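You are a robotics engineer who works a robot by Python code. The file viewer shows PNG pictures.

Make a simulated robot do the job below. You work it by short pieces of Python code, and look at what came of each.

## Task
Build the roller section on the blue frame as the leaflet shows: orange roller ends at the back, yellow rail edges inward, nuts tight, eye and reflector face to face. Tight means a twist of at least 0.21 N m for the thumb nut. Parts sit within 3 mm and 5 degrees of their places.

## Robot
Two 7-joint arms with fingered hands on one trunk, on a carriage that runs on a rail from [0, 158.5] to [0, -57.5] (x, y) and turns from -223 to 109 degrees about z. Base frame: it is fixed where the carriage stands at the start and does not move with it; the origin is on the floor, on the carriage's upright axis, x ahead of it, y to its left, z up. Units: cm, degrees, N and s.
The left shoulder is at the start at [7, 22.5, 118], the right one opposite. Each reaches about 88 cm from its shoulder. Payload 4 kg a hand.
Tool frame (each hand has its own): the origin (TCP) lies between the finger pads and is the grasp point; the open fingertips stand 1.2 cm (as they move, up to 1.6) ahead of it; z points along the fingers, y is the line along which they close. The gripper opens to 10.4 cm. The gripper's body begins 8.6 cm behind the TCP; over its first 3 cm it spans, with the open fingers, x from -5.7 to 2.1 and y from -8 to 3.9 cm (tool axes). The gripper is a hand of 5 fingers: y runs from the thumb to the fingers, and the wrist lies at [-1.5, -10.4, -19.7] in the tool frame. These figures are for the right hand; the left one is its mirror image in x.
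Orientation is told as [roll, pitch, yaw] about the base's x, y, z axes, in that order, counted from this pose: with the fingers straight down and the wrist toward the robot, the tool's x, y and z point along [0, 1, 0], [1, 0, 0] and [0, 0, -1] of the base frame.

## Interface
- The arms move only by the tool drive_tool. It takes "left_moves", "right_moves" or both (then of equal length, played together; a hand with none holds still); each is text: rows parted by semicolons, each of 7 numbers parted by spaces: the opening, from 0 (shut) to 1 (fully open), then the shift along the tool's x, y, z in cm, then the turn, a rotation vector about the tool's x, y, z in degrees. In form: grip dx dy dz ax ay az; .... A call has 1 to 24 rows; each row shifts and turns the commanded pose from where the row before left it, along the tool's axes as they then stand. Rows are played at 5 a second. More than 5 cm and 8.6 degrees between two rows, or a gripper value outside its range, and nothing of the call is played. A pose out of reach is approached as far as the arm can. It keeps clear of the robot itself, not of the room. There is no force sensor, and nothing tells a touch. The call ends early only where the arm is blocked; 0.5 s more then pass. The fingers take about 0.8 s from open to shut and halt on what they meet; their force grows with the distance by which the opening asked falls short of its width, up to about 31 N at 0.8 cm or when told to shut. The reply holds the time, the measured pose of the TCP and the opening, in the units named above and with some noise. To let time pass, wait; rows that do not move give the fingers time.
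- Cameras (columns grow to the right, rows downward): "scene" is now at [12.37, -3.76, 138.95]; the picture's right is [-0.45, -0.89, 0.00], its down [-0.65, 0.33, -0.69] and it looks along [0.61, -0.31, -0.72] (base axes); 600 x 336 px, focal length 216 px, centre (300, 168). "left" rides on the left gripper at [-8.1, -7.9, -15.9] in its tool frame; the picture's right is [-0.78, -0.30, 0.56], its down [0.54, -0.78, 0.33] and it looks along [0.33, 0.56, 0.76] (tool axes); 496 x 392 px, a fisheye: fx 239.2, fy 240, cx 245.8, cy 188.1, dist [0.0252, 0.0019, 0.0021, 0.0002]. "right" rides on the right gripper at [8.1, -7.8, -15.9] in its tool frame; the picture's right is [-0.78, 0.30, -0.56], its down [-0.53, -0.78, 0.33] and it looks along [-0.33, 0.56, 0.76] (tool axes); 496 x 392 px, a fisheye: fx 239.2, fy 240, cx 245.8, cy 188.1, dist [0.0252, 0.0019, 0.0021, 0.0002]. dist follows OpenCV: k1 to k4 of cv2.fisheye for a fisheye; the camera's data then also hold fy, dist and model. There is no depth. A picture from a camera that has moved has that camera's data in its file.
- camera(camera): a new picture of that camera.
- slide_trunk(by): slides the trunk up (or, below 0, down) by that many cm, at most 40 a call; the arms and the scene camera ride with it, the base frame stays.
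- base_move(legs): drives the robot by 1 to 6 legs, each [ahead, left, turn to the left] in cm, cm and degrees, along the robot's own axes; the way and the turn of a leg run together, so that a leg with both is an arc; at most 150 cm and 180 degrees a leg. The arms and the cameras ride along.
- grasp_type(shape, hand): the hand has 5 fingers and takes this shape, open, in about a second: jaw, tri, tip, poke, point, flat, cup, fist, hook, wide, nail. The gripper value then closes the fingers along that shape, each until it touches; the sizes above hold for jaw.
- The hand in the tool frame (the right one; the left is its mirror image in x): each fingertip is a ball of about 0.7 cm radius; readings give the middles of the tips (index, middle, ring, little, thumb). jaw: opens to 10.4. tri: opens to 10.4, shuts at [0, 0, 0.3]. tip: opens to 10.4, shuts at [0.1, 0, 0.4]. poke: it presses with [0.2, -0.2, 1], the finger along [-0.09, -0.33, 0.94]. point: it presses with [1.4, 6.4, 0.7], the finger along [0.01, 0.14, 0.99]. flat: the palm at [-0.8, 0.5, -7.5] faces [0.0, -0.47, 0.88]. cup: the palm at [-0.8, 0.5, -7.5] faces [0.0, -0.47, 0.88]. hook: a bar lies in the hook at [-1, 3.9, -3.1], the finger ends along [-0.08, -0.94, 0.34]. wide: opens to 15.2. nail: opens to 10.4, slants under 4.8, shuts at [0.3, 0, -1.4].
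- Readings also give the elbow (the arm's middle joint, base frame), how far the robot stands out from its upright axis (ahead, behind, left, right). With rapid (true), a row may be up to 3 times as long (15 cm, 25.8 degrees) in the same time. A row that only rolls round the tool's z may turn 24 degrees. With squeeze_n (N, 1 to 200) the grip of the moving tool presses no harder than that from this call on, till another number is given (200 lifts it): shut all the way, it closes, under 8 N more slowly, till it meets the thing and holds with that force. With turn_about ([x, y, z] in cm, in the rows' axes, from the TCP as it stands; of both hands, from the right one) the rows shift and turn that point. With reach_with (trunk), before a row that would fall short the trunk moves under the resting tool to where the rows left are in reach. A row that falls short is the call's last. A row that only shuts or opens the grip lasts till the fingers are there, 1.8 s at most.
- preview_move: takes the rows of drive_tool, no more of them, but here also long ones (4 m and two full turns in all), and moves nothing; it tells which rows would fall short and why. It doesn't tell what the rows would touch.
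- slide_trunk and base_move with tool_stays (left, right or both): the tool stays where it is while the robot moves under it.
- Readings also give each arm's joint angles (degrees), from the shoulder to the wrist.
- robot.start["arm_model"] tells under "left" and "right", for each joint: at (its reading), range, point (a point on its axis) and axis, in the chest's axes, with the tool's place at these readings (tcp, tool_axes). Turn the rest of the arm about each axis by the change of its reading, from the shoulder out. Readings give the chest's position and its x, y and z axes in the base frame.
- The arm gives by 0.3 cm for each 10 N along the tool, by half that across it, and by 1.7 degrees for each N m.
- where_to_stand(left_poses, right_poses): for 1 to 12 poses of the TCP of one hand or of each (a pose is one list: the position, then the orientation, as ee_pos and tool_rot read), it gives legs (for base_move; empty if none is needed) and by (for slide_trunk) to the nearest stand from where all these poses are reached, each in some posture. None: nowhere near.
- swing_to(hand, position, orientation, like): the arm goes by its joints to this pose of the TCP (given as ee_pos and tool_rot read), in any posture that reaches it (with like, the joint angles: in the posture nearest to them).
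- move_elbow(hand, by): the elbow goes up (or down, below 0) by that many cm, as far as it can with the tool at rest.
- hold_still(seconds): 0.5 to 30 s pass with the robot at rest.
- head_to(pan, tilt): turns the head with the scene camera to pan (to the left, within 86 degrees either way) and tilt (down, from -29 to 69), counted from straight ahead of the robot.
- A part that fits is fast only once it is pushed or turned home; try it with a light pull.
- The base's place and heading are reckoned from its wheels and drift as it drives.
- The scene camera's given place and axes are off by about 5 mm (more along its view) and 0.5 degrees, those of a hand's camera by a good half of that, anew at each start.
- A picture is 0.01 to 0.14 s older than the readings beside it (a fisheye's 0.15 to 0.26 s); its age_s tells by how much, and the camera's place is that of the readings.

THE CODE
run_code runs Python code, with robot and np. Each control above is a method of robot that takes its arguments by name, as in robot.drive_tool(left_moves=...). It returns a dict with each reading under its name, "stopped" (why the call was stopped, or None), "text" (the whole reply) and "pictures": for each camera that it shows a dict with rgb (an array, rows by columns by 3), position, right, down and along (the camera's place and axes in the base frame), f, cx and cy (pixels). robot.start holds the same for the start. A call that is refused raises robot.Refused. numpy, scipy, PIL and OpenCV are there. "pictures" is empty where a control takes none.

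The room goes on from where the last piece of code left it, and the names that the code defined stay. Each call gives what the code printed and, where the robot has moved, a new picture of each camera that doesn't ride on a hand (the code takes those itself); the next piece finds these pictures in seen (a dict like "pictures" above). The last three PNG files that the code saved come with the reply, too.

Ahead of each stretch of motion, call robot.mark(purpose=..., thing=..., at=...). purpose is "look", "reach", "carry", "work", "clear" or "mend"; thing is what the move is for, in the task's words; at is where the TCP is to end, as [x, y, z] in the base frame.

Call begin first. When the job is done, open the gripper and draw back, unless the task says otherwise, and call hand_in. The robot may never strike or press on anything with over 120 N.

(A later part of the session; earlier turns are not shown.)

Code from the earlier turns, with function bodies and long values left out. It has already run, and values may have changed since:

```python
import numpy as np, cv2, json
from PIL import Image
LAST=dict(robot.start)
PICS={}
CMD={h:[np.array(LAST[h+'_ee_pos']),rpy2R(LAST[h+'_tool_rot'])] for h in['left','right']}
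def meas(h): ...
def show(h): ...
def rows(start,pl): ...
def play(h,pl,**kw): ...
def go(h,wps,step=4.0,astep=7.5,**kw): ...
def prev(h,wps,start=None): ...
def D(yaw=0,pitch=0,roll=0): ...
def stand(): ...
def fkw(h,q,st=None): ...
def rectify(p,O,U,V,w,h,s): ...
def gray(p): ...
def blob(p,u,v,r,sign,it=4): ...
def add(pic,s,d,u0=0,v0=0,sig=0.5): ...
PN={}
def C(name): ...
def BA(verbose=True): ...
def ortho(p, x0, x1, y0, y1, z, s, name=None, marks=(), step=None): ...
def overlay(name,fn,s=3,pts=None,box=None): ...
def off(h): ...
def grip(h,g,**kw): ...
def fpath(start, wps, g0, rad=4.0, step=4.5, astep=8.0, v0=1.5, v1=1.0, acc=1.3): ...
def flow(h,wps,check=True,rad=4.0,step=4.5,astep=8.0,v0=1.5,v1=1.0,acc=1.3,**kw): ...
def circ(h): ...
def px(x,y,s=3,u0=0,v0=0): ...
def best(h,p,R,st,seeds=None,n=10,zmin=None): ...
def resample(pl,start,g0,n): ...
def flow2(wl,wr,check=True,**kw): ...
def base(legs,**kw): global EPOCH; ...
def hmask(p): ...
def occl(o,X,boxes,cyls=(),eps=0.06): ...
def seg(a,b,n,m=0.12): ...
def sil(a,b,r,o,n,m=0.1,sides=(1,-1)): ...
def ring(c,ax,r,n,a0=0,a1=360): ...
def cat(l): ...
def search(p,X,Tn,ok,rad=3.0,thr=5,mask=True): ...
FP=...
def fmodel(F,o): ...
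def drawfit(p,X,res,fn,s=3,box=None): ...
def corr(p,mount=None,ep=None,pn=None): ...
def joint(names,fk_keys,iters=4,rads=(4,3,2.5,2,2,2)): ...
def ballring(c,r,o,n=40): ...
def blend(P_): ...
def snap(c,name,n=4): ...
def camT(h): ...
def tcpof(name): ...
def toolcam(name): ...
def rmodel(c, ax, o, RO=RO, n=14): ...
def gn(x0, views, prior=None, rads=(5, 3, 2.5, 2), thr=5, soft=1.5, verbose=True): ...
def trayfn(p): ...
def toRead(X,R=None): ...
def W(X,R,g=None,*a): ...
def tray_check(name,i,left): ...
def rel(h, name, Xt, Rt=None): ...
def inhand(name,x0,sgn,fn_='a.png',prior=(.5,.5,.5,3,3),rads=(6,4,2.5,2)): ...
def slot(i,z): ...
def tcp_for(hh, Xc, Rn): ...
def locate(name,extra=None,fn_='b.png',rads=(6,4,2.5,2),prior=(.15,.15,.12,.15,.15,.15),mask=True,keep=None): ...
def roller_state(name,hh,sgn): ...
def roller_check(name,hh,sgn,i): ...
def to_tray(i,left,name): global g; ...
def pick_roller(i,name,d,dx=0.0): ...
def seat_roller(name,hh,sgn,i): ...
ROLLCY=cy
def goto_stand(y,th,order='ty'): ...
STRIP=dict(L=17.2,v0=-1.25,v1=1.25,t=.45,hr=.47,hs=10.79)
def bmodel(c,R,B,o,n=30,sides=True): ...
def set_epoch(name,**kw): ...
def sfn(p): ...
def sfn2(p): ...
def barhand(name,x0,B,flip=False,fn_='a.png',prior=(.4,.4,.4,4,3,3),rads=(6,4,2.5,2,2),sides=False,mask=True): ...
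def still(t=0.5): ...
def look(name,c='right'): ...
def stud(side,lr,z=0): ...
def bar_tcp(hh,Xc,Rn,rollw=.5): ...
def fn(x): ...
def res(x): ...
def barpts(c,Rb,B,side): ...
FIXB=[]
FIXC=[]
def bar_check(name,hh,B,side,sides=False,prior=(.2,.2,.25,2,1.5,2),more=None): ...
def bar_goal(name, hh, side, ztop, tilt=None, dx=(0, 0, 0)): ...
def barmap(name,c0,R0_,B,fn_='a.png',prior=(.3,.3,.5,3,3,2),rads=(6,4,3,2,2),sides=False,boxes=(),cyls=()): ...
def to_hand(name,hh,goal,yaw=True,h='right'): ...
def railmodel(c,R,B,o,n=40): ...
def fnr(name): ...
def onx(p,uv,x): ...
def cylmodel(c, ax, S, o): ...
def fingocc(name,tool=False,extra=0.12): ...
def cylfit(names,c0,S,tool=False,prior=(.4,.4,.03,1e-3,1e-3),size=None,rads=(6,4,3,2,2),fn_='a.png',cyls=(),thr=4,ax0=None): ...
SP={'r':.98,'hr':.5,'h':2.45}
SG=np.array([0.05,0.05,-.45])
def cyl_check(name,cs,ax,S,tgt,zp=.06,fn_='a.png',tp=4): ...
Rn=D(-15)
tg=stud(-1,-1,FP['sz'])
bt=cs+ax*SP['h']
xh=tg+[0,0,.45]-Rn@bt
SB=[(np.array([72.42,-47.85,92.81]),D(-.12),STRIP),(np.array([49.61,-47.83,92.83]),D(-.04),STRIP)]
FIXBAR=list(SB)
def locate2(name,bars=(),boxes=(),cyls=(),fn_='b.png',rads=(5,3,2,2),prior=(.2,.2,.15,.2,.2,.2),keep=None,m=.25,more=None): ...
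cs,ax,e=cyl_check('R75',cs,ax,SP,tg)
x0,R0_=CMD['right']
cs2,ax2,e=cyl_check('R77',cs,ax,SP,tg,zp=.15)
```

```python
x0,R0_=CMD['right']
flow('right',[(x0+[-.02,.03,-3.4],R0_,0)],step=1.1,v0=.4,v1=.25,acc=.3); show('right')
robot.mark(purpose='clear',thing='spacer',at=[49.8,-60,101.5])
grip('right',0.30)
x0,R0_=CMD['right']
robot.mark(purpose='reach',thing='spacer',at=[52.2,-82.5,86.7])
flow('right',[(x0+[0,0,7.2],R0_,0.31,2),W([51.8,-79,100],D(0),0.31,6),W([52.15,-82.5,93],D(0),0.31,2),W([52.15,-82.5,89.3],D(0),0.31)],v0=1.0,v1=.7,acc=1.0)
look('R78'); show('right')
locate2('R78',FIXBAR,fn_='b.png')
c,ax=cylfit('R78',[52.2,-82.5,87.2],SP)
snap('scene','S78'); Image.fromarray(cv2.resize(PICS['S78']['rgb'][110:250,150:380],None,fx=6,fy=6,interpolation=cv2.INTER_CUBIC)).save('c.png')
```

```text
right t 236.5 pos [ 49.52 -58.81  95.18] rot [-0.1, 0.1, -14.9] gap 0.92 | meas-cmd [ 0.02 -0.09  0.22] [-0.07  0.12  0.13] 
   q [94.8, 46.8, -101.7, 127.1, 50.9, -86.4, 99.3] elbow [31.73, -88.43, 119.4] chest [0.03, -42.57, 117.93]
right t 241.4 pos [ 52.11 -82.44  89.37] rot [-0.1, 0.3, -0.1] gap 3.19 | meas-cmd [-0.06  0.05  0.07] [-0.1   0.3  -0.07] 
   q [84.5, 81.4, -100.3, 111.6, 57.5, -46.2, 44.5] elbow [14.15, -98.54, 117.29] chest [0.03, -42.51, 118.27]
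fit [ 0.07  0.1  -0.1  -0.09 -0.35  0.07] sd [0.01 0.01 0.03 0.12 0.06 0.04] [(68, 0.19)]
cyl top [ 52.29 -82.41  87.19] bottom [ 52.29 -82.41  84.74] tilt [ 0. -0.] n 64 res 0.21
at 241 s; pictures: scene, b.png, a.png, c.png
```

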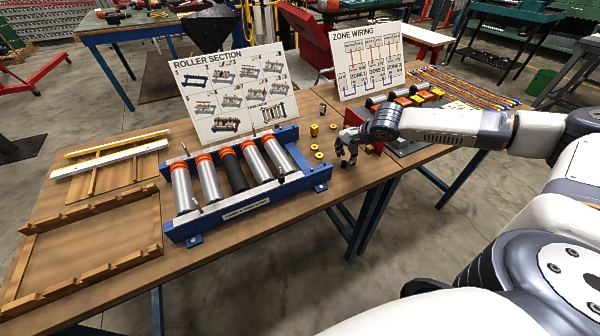

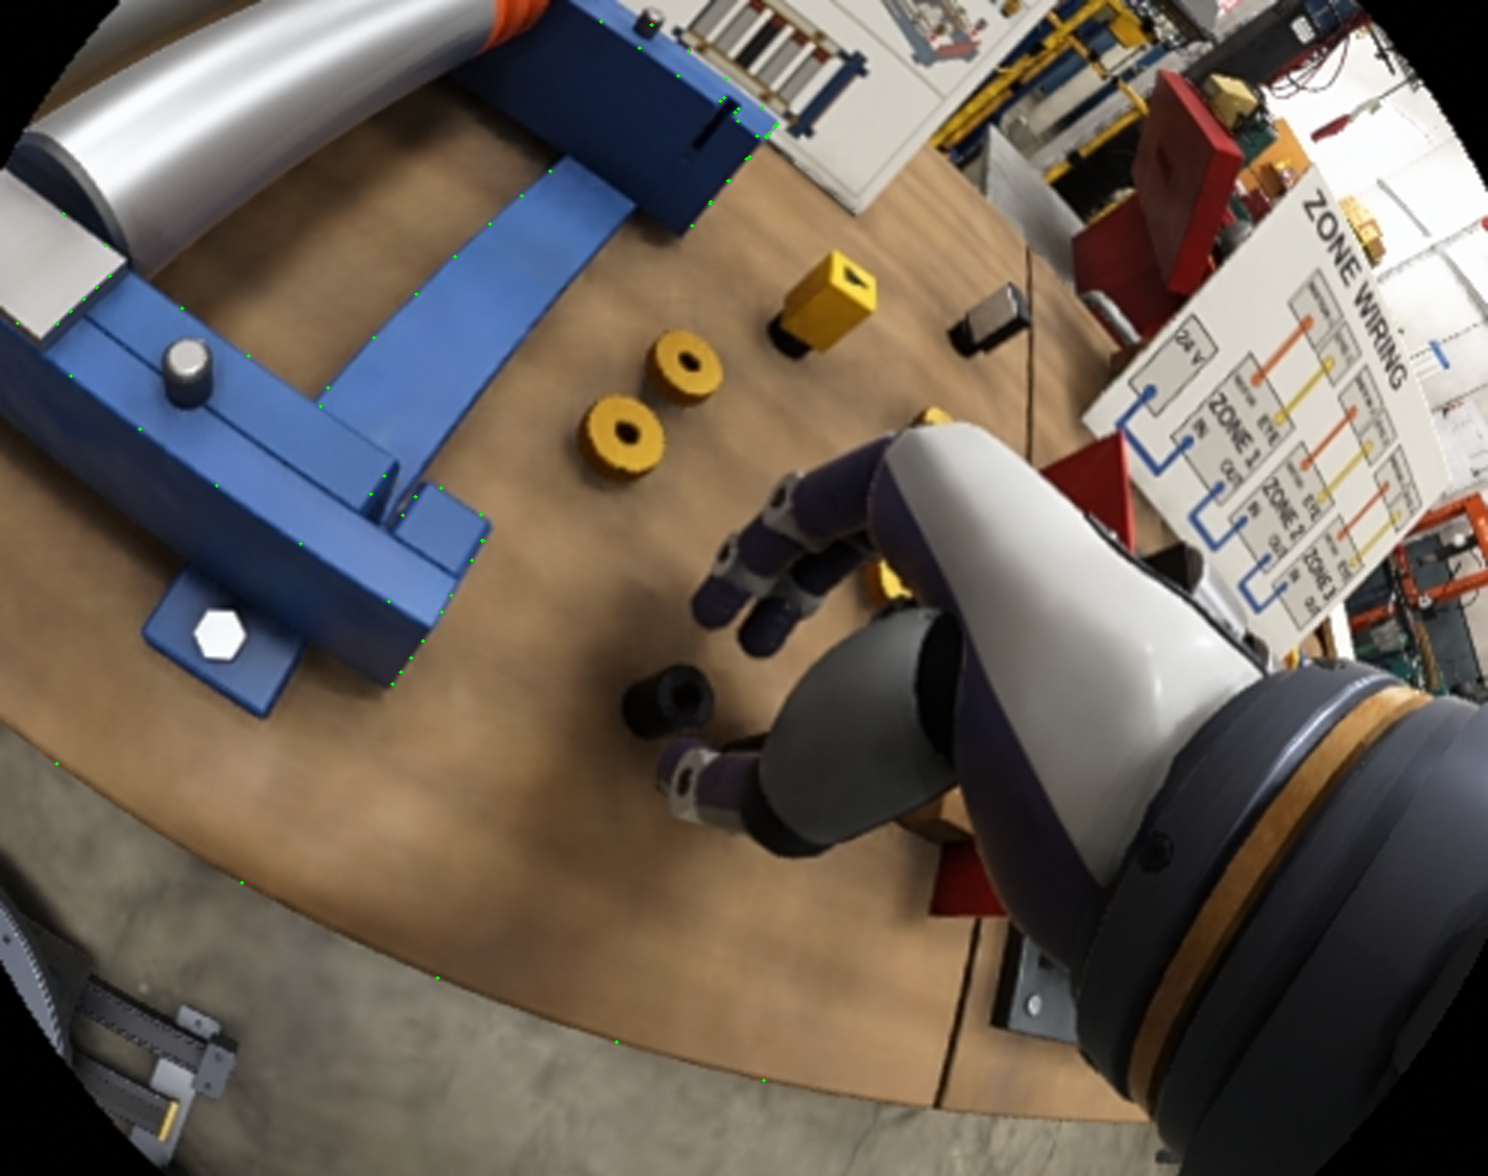

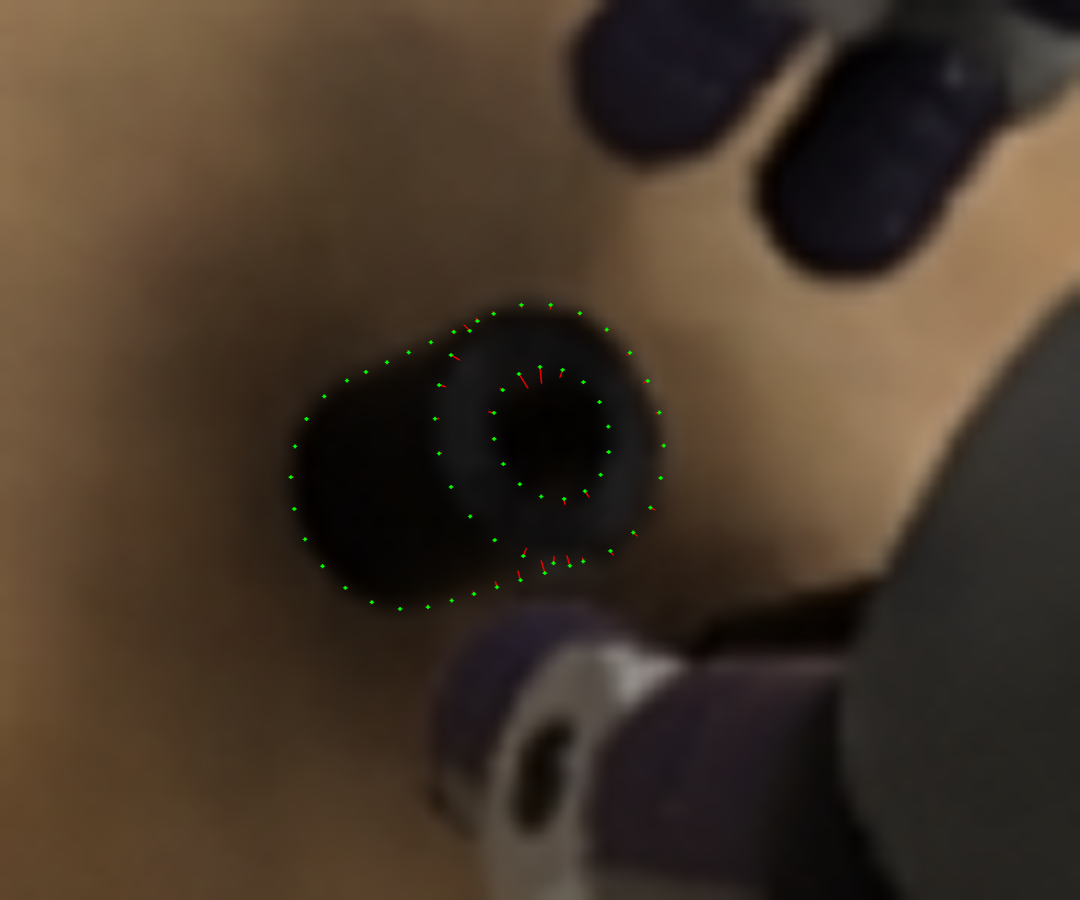

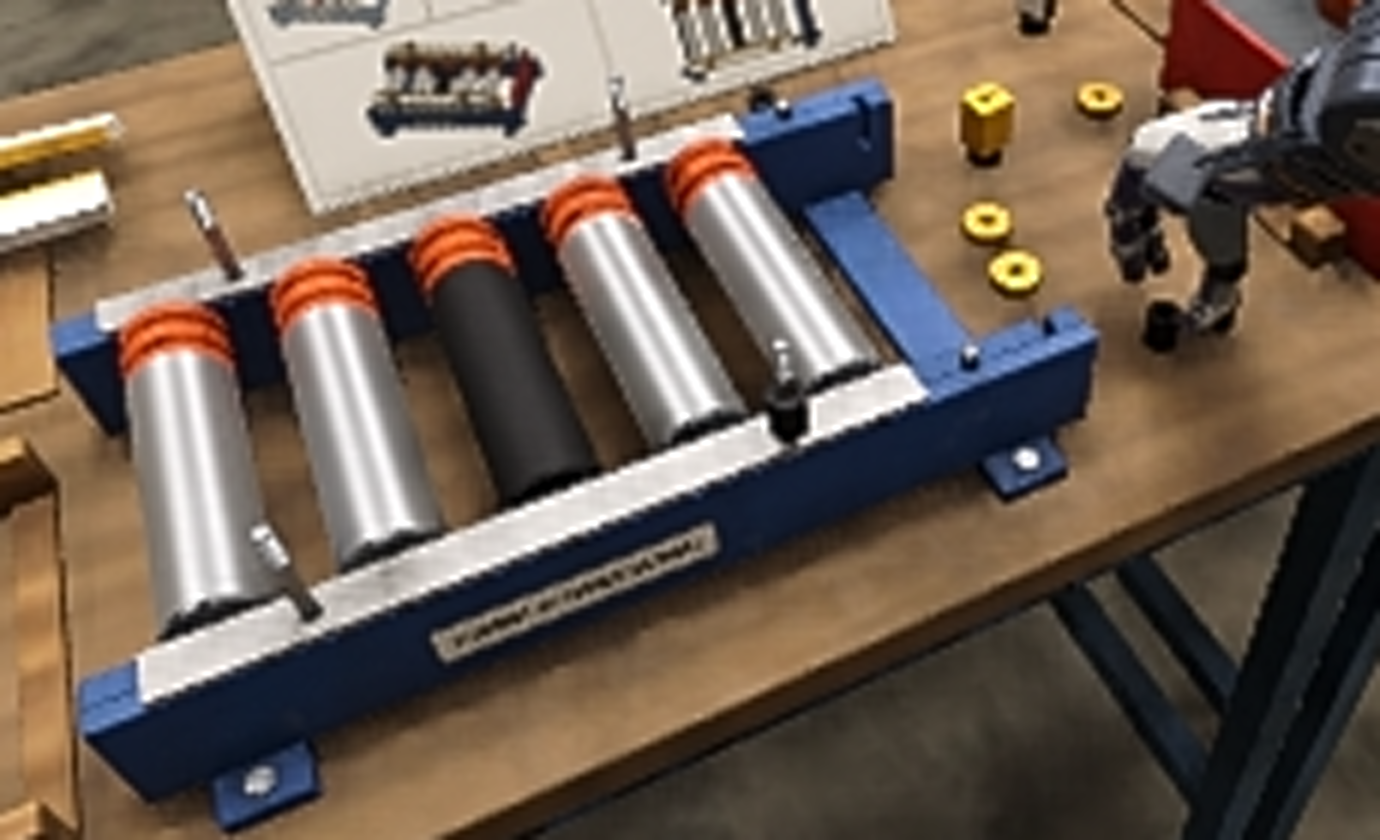

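```python
FIXC=[(stud(-1,-1,92.8),stud(-1,-1,95.25),1.0)]
def pick_sp(name,c,Rp):
    x,R=rel('right',name,c-Rp@SG,Rp)
    flow('right',[(x,R,0.31)],step=1.2,v0=.6,v1=.3,acc=.4)
    grip('right',0,squeeze_n=8); print(circ('right'),LAST['right_finger_gap'],meas('right')[0]); return x,R
x,R=pick_sp('R78',c,D(0))
tg=stud(-1,1,FP['sz']); Rn=D(5); cs=np.array([.08,.08,-.45]); ax=np.array([0,0,1.]); bt=np.array([.04,.04,2.0])
robot.mark(purpose='carry',thing='spacer',at=[49.6,-37.1,95.0])
xh=tg+[0,0,.35]-Rn@bt
flow('right',[(x+[0,0,4],R,0,2),W([52.2,-79,101.5],D(0),0,6),W(xh+[.3,-2.5,2.0],Rn,0,2),W(xh,Rn,0)],step=4.2,v0=.7,v1=.4,acc=.9)
look('R79'); show('right'); print(circ('right'))
cs,ax,e=cyl_check('R79',cs,ax,SP,tg)
```

```text
(array([ 0.02, -0.09]), np.float64(1.53)) 1.26 [ 52.2  -82.59  86.94]
right t 248.7 pos [ 49.7  -36.98 100.88] rot [0.0, -0.1, 5.0] gap 1.05 | meas-cmd [0.04 0.11 0.18] [ 0.01 -0.1   0.03] 
   q [100.1, 14.2, -95.9, 109.7, 61.0, -84.7, 93.6] elbow [40.02, -71.24, 123.68] chest [-0.06, -42.58, 118.32]
(array([ 0.03, -0.02]), np.float64(1.46))
cyl top [ 0.13  0.05 -0.43] bottom [ 0.04 -0.    2.01] tilt [ 1.1 -2.1] n 35 res 0.18 
fit [ 0.09  0.01 -0.08 -0.    0.18  0.02] sd [0.01 0.02 0.03 0.08 0.07 0.03] [(118, 0.18)]
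PN [ 0.09  0.01 -0.08 -0.    0.18  0.02] bottom-target [0.05 0.1  0.48] top-target [0.1  0.19 2.93]
at 249 s; pictures: scene, a.png, b.png
```

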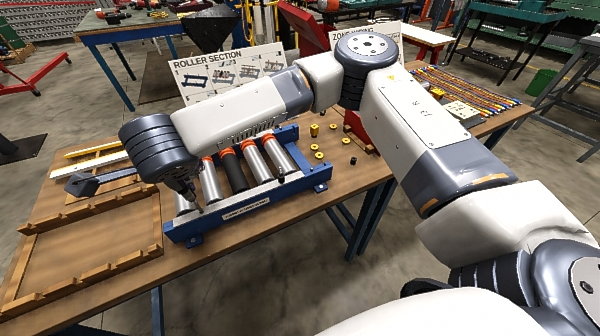

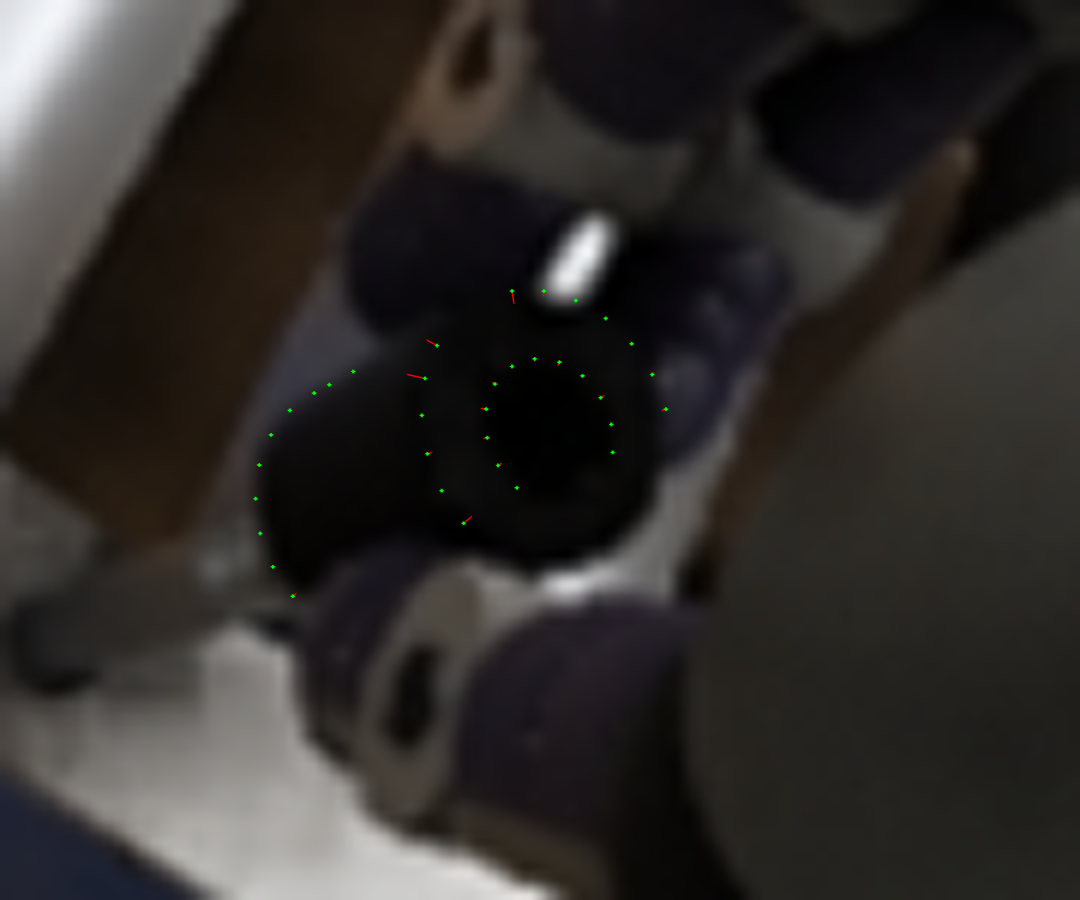

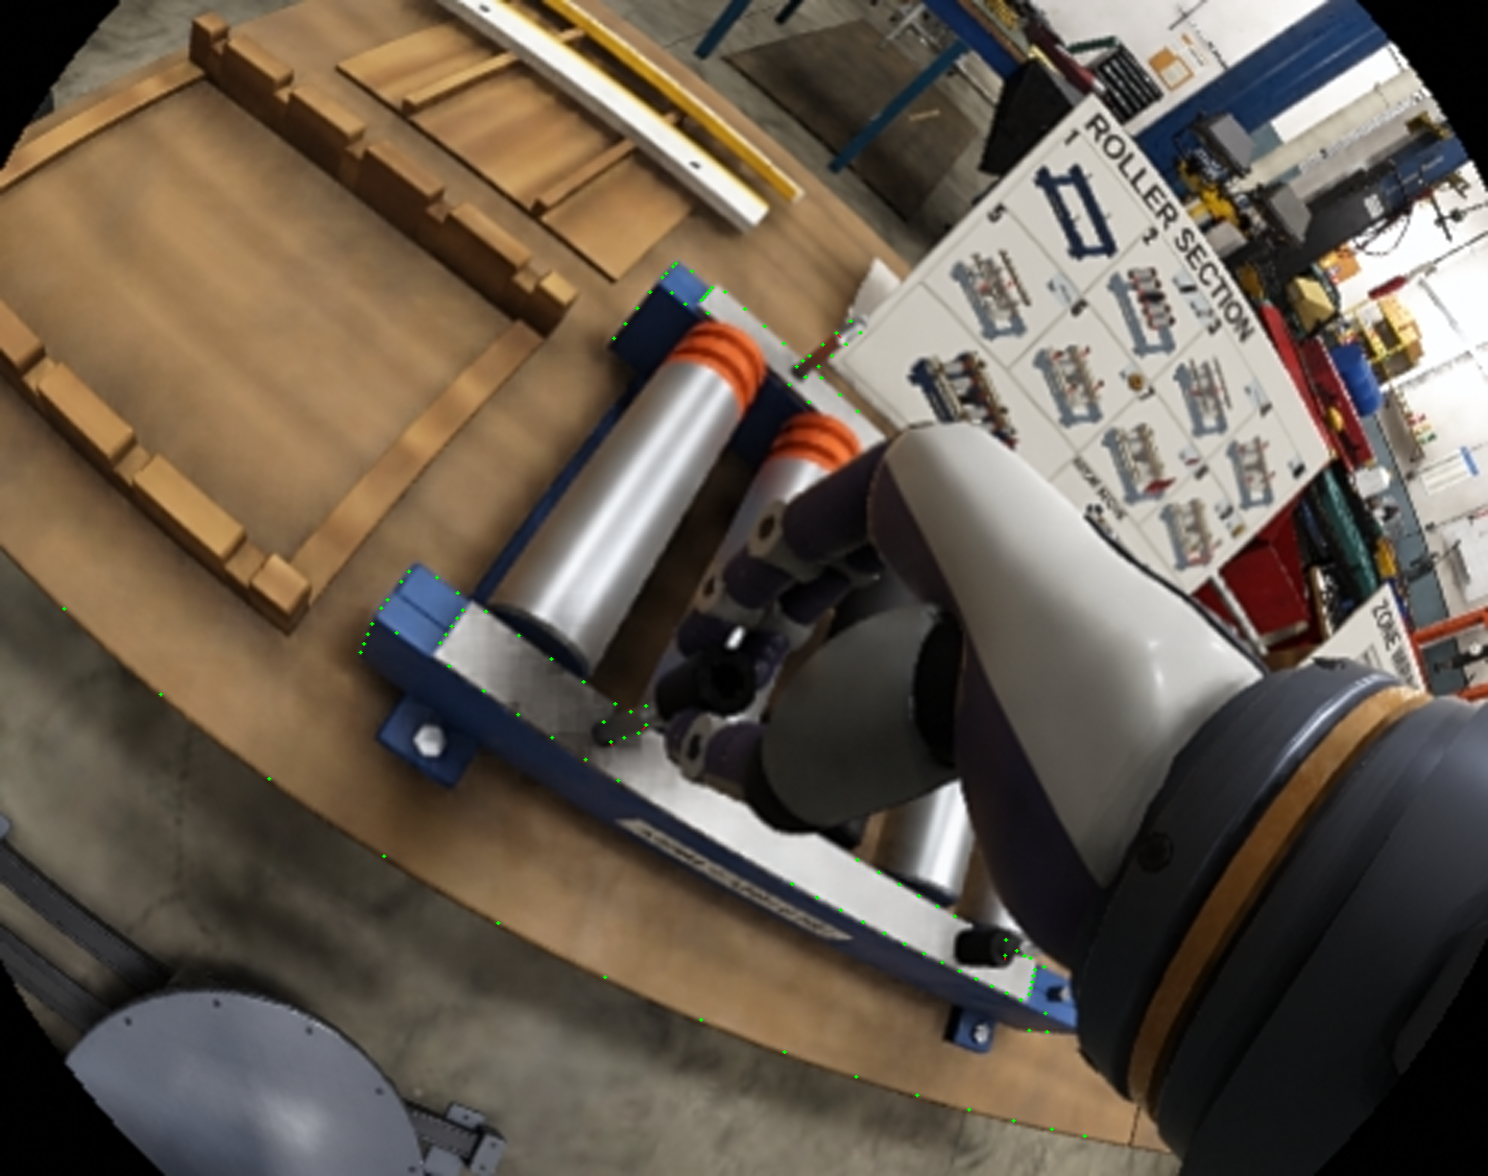

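```python
def start_on(e,name,cs,ax,S,tg,depth=.7,g=0):
    x0,R0_=CMD['right']
    flow('right',[(x0+[-e[0],-e[1],-e[2]*.5],R0_,g,.1),(x0+[-e[0],-e[1],-e[2]-depth],R0_,g)],step=.3,v0=.15,v1=.2,acc=.1)
    look(name); show('right'); print(circ('right'))
    return cyl_check(name,cs,ax,S,tg,zp=.2)
cs2,ax2,e=start_on(e+[.01,.03,0],'R80',cs,ax,SP,tg)
```

```text
right t 250.8 pos [ 49.44 -37.24  99.62] rot [0.0, -0.1, 5.0] gap 1.06 | meas-cmd [-0.15 -0.02  0.1 ] [ 0.01 -0.1   0.03] 
   q [98.9, 14.4, -96.9, 110.4, 59.3, -84.3, 94.6] elbow [40.31, -71.68, 123.28] chest [-0.03, -42.58, 118.32]
(array([-0.08, -0.02]), np.float64(1.53))
cyl top [ 0.1   0.06 -0.43] bottom [0.02 0.07 2.02] tilt [-1.4  0.3] n 40 res 0.33 
fit [ 0.14  0.04 -0.07 -0.02  0.13  0.01] sd [0.01 0.02 0.03 0.08 0.07 0.03] [(108, 0.13)]
PN [ 0.14  0.04 -0.07 -0.02  0.13  0.01] bottom-target [-0.01 -0.11 -0.82] top-target [-0.02 -0.04  1.63]
at 251 s; pictures: scene, a.png, b.png
```

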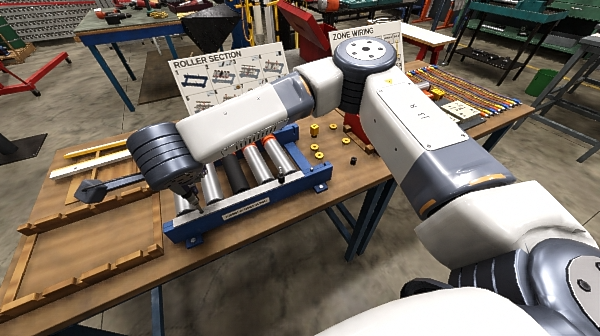

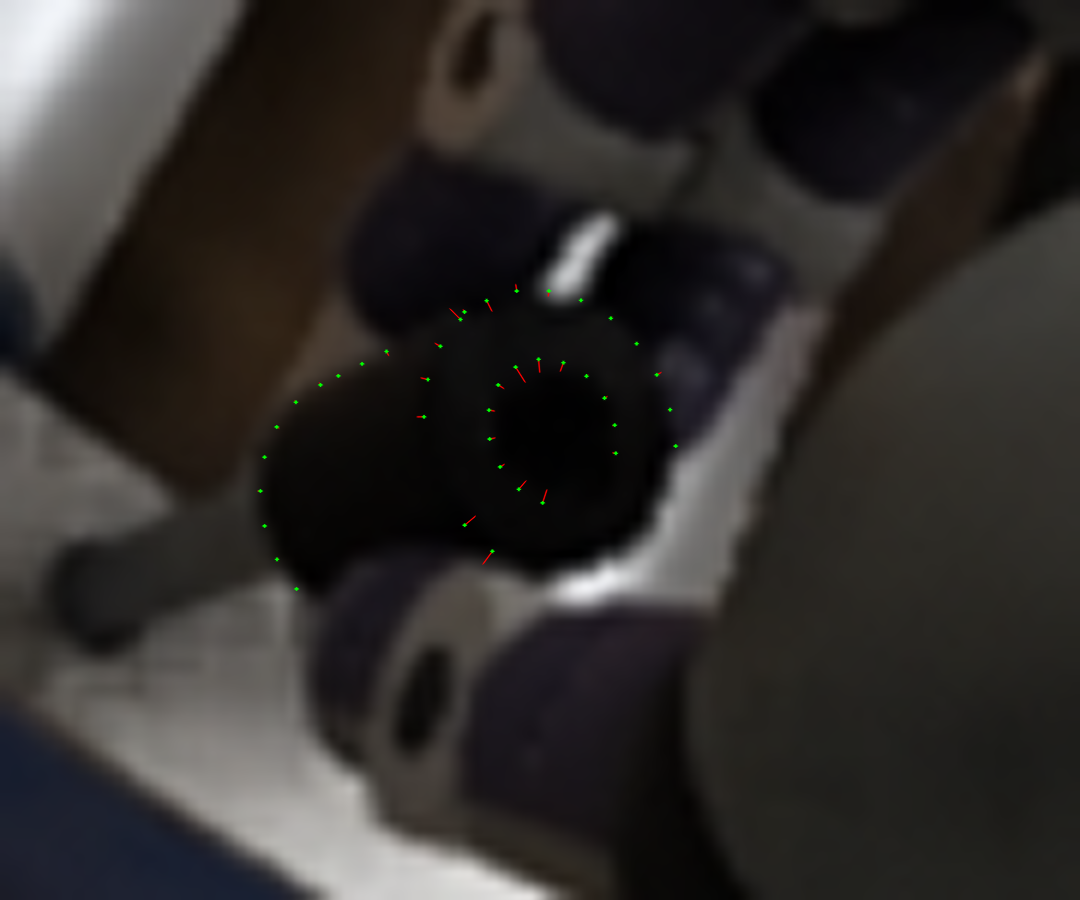

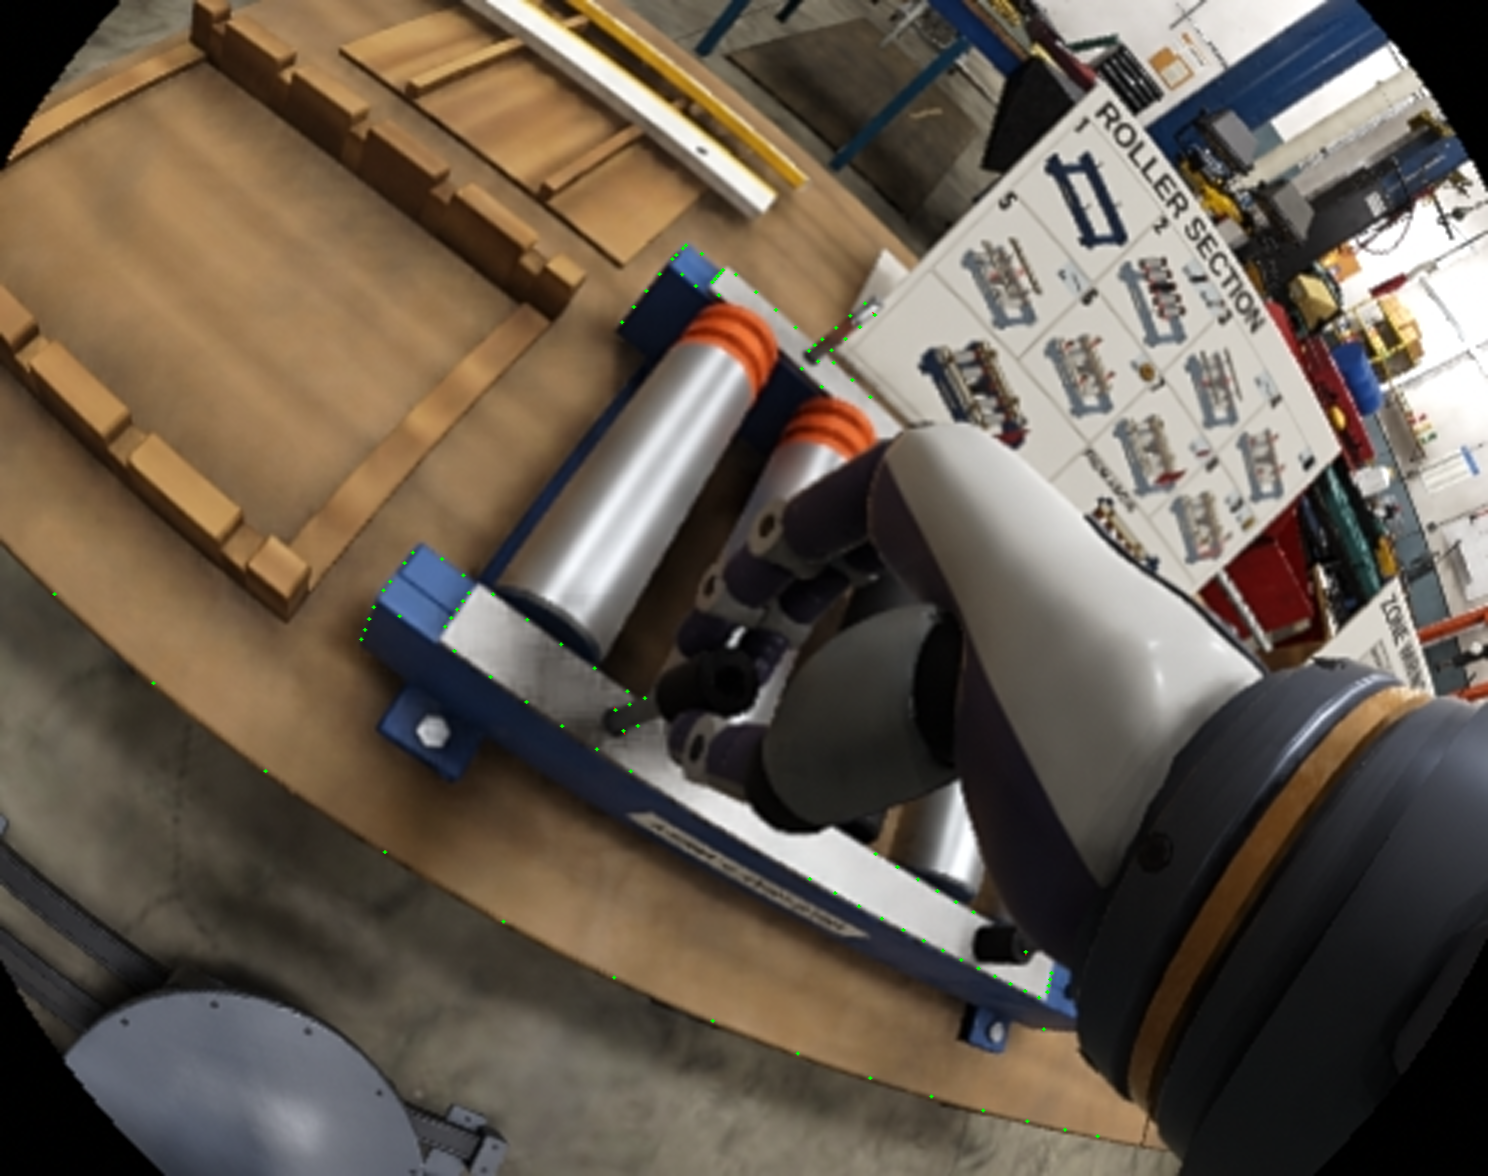

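```python
def finish_sp(e,dxy=(0,0)):
    x0,R0_=CMD['right']; dz=FP['sz']+e[2]-93.0
    flow('right',[(x0+[dxy[0],dxy[1],-.6],R0_,0,.3),(x0+[dxy[0],dxy[1],-dz],R0_,0)],step=1.2,v0=.3,v1=.25,acc=.3); show('right')
    robot.mark(purpose='clear',thing='spacer',at=[round(float(v),1) for v in x0+[0,0,2.5]])
    grip('right',0.30)
finish_sp(e,(.02,.06))
x0,R0_=CMD['right']
robot.mark(purpose='reach',thing='spacer',at=[52.0,-86.5,86.7])
flow('right',[(x0+[0,0,7.2],R0_,0.31,2),W([52,-81,101],D(0),0.31,7),W([52.0,-86.5,93],D(0),0.31,2),W([52.0,-86.5,89.3],D(0),0.31)],v0=1.0,v1=.7,acc=1.0)
look('R81'); show('right')
FIXC=[(stud(-1,l,92.8),stud(-1,l,95.25),1.0) for l in(1,-1)]
locate2('R81',FIXBAR,(),FIXC,fn_='b.png')
c,ax=cylfit('R81',[52.0,-86.5,87.2],SP)
```

```text
right t 252.5 pos [ 49.6  -37.1   95.35] rot [0.0, -0.1, 5.0] gap 1.02 | meas-cmd [-0.01  0.06  0.37] [ 0.01 -0.1   0.03] 
   q [94.7, 13.6, -100.8, 109.8, 53.7, -82.0, 97.1] elbow [40.52, -70.99, 120.97] chest [0.08, -42.62, 118.63]
right t 258.6 pos [ 52.02 -86.64  89.77] rot [0.1, 0.0, 0.2] gap 2.94 | meas-cmd [-0.   -0.15  0.47] [0.1  0.   0.23] 
   q [85.3, 84.4, -101.0, 106.9, 64.4, -42.2, 34.4] elbow [12.4, -98.41, 117.78] chest [0.06, -42.72, 118.64]
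fit [-0.    0.11 -0.16  0.01 -0.19 -0.05] sd [0.02 0.01 0.04 0.12 0.08 0.05] [(57, 0.18)]
cyl top [ 52.03 -86.25  87.19] bottom [ 52.03 -86.25  84.74] tilt [ 0. -0.] n 59 res 0.15
at 259 s; pictures: scene, b.png, a.png
```

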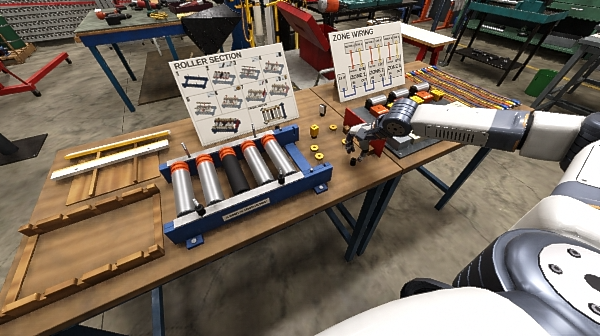

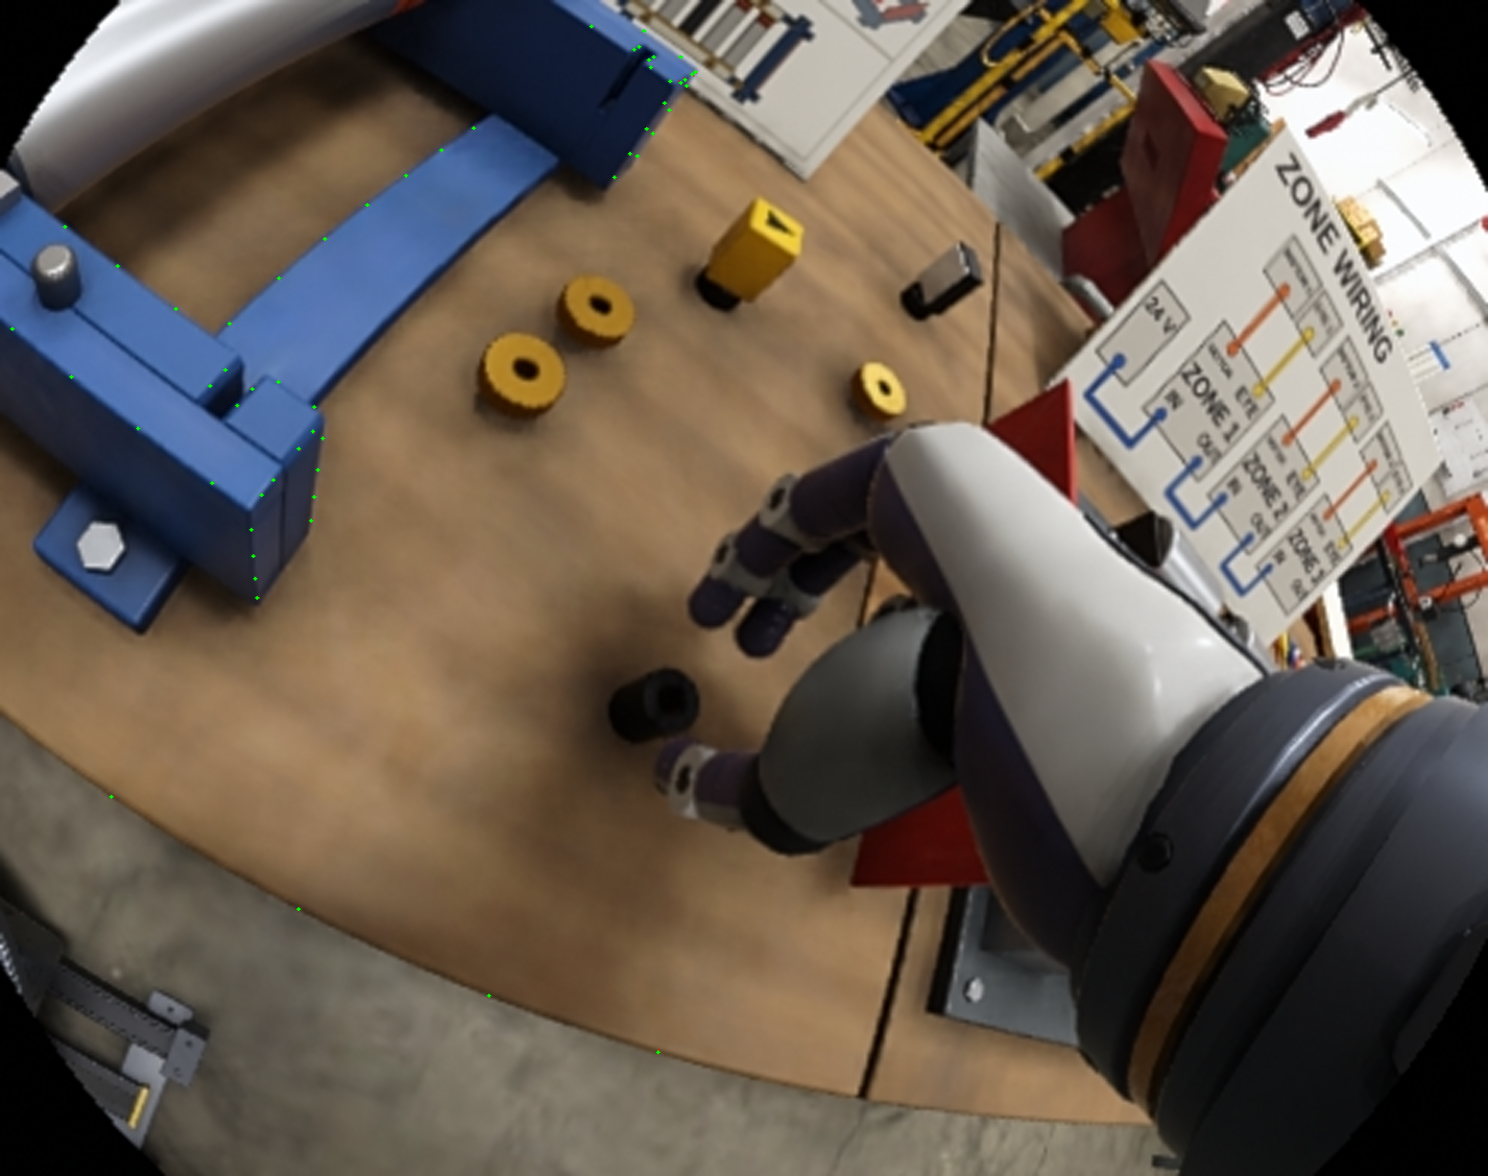

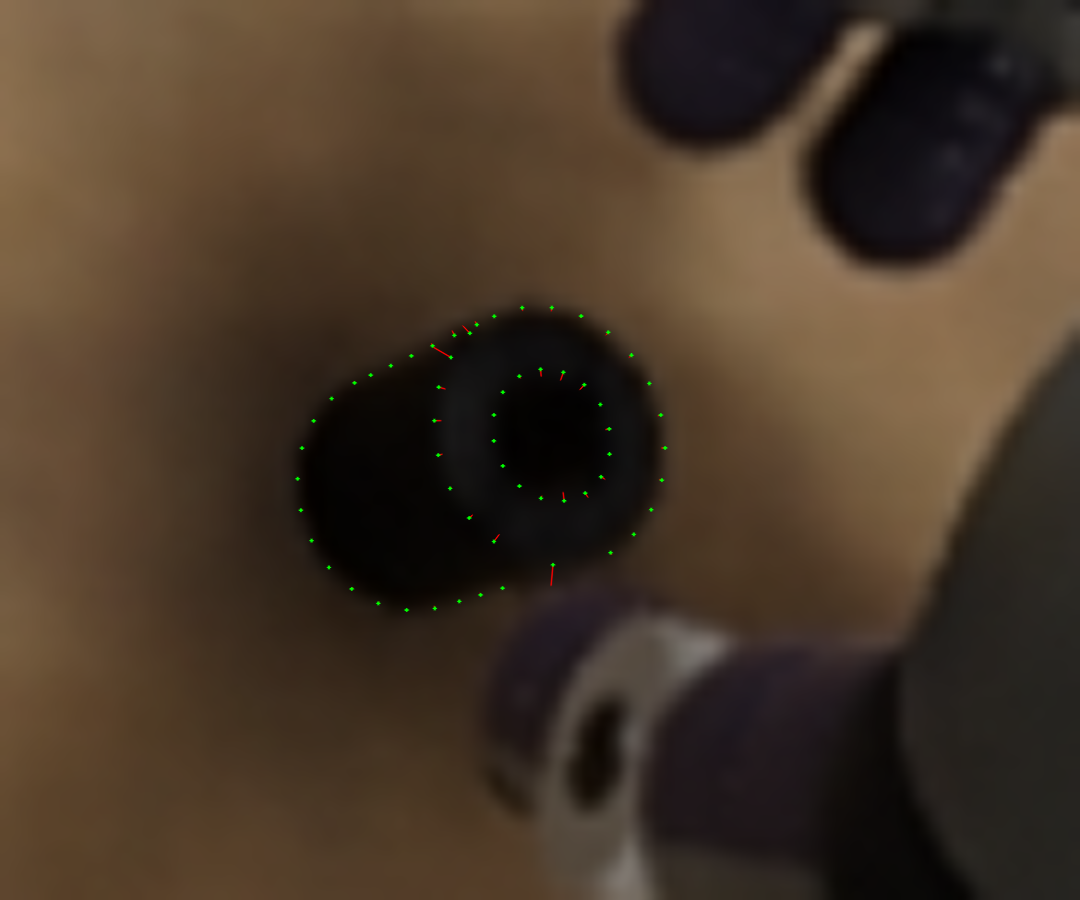

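```python
x,R=pick_sp('R81',c,D(0))
tg=stud(1,1,FP['sz']); Rn=D(15); cs=np.array([.08,.08,-.45]); ax=np.array([0,0,1.]); bt=np.array([.04,.04,2.0])
robot.mark(purpose='carry',thing='spacer',at=[72.4,-37.1,95.0])
xh=tg+[0,0,.2]-Rn@bt
flow('right',[(x+[0,0,4],R,0,2),W([54,-81,100],D(0),0,6),W(xh+[-1,-2.5,2.0],Rn,0,2),W(xh,Rn,0)],step=4.2,v0=.7,v1=.4,acc=.9)
look('R82'); show('right'); print(circ('right'))
cs,ax,e=cyl_check('R82',cs,ax,SP,tg)
```

```text
(array([-0.17,  0.11]), np.float64(1.51)) 1.11 [ 51.91 -86.3   86.6 ]
right t 266.0 pos [ 72.32 -37.08 100.53] rot [-0.1, -0.3, 15.2] gap 1.06 | meas-cmd [-0.08  0.03 -0.02] [-0.02 -0.32  0.23] 
   q [92.9, 3.4, -91.4, 54.6, 69.0, -61.5, 42.3] elbow [40.97, -64.91, 120.02] chest [0.02, -42.53, 118.17]
(array([-0.27,  0.08]), np.float64(1.5))
cyl top [ 0.12  0.08 -0.46] bottom [-0.24  0.28  1.96] tilt [-4.8 -8.6] n 21 res 0.46 
fit [ 0.1   0.01 -0.08 -0.18  0.07 -0.01] sd [0.03 0.02 0.04 0.08 0.18 0.04] [(98, 0.19)]
PN [ 0.1   0.01 -0.08 -0.18  0.07 -0.01] bottom-target [ 0.32 -0.14  0.14] top-target [0.02 0.16 2.55]
at 266 s; pictures: scene, a.png, b.png
```

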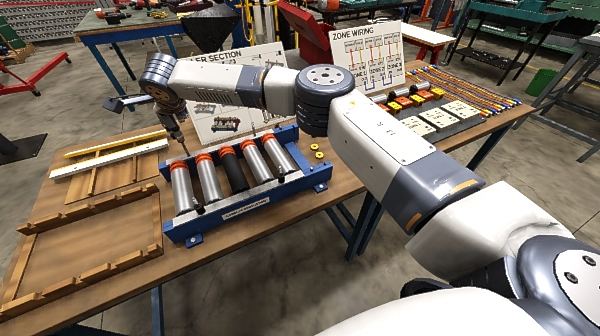

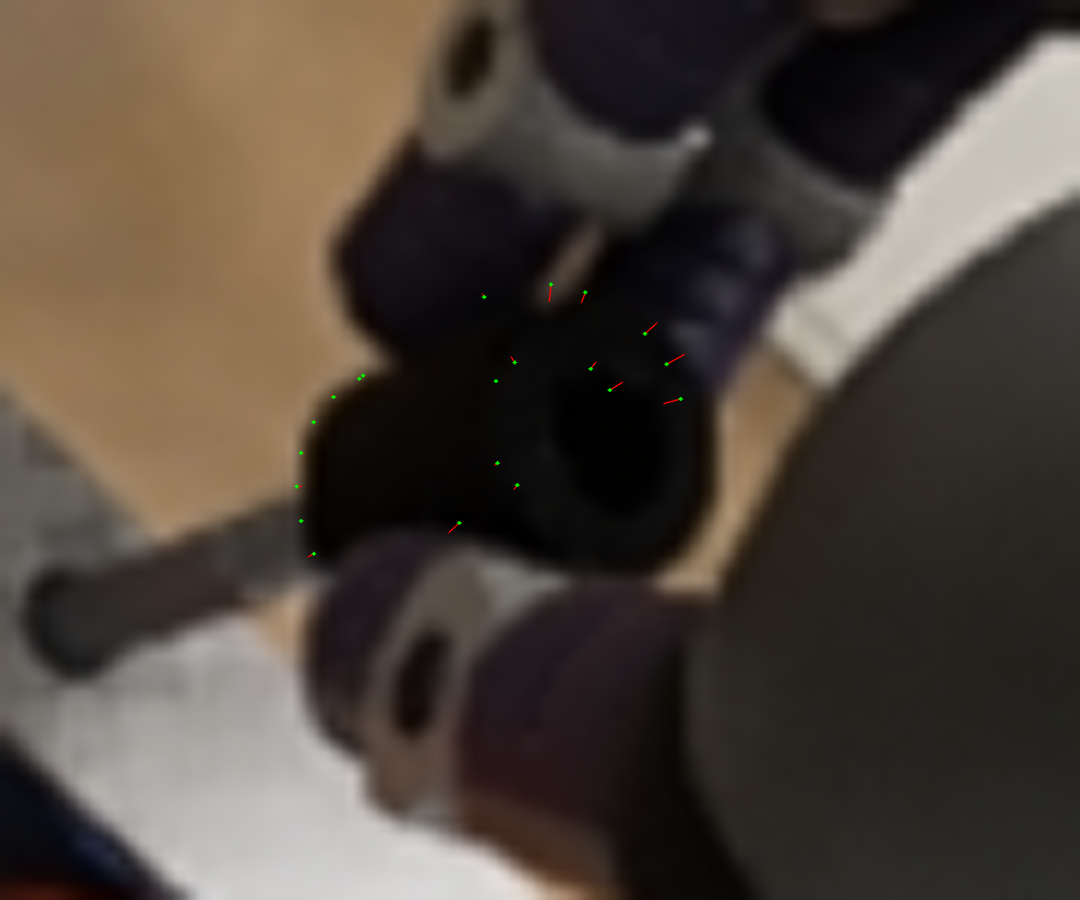

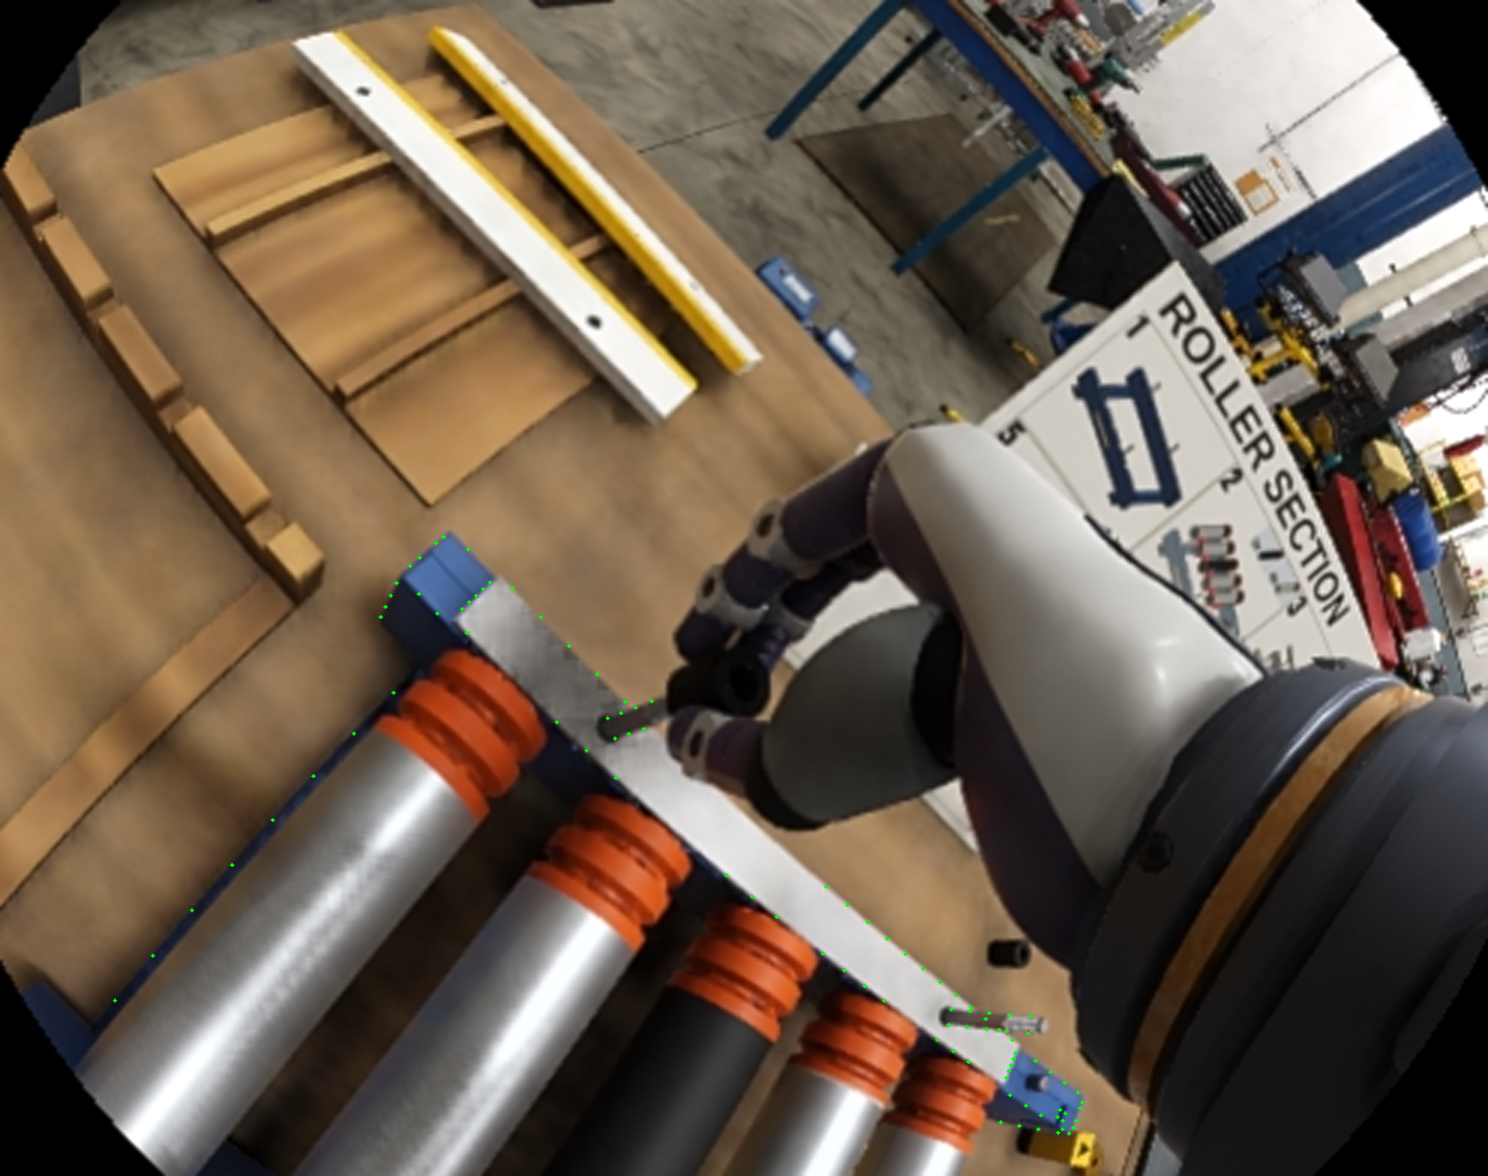

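```python
print(LAST['right_fingertips'])
cs=np.array([-.15,.1,-.68]); ax=np.array([0,0,1.])
cs,ax=cylfit('R82',cs,SP,tool=True,prior=(.2,.2,.06,4,4),rads=(6,4,3,2,2),thr=3)
cs,ax,e=cyl_check('R82',cs,ax,SP,tg)
```

```text
[[0.91, 1.0, 0.39], [-0.89, 1.44, 0.42], [-2.51, -0.49, -6.52], [-3.6, -0.61, -6.91], [-0.03, -1.4, 0.3]]
cyl top [-0.24  0.1  -0.67] bottom [-0.1   0.08  1.78] tilt [0.7 3.4] n 27 res 0.29 
cyl top [-0.25  0.11 -0.65] bottom [-0.1   0.08  1.8 ] tilt [0. 0.] n 25 res 0.28 
fit [ 0.09  0.01 -0.08 -0.17  0.03 -0.  ] sd [0.03 0.02 0.04 0.08 0.18 0.04] [(98, 0.2)]
PN [ 0.09  0.01 -0.08 -0.17  0.03 -0.  ] bottom-target [ 0.08 -0.06  0.3 ] top-target [ 0.14 -0.18  2.75]
at 266 s; pictures: a.png, b.png
```

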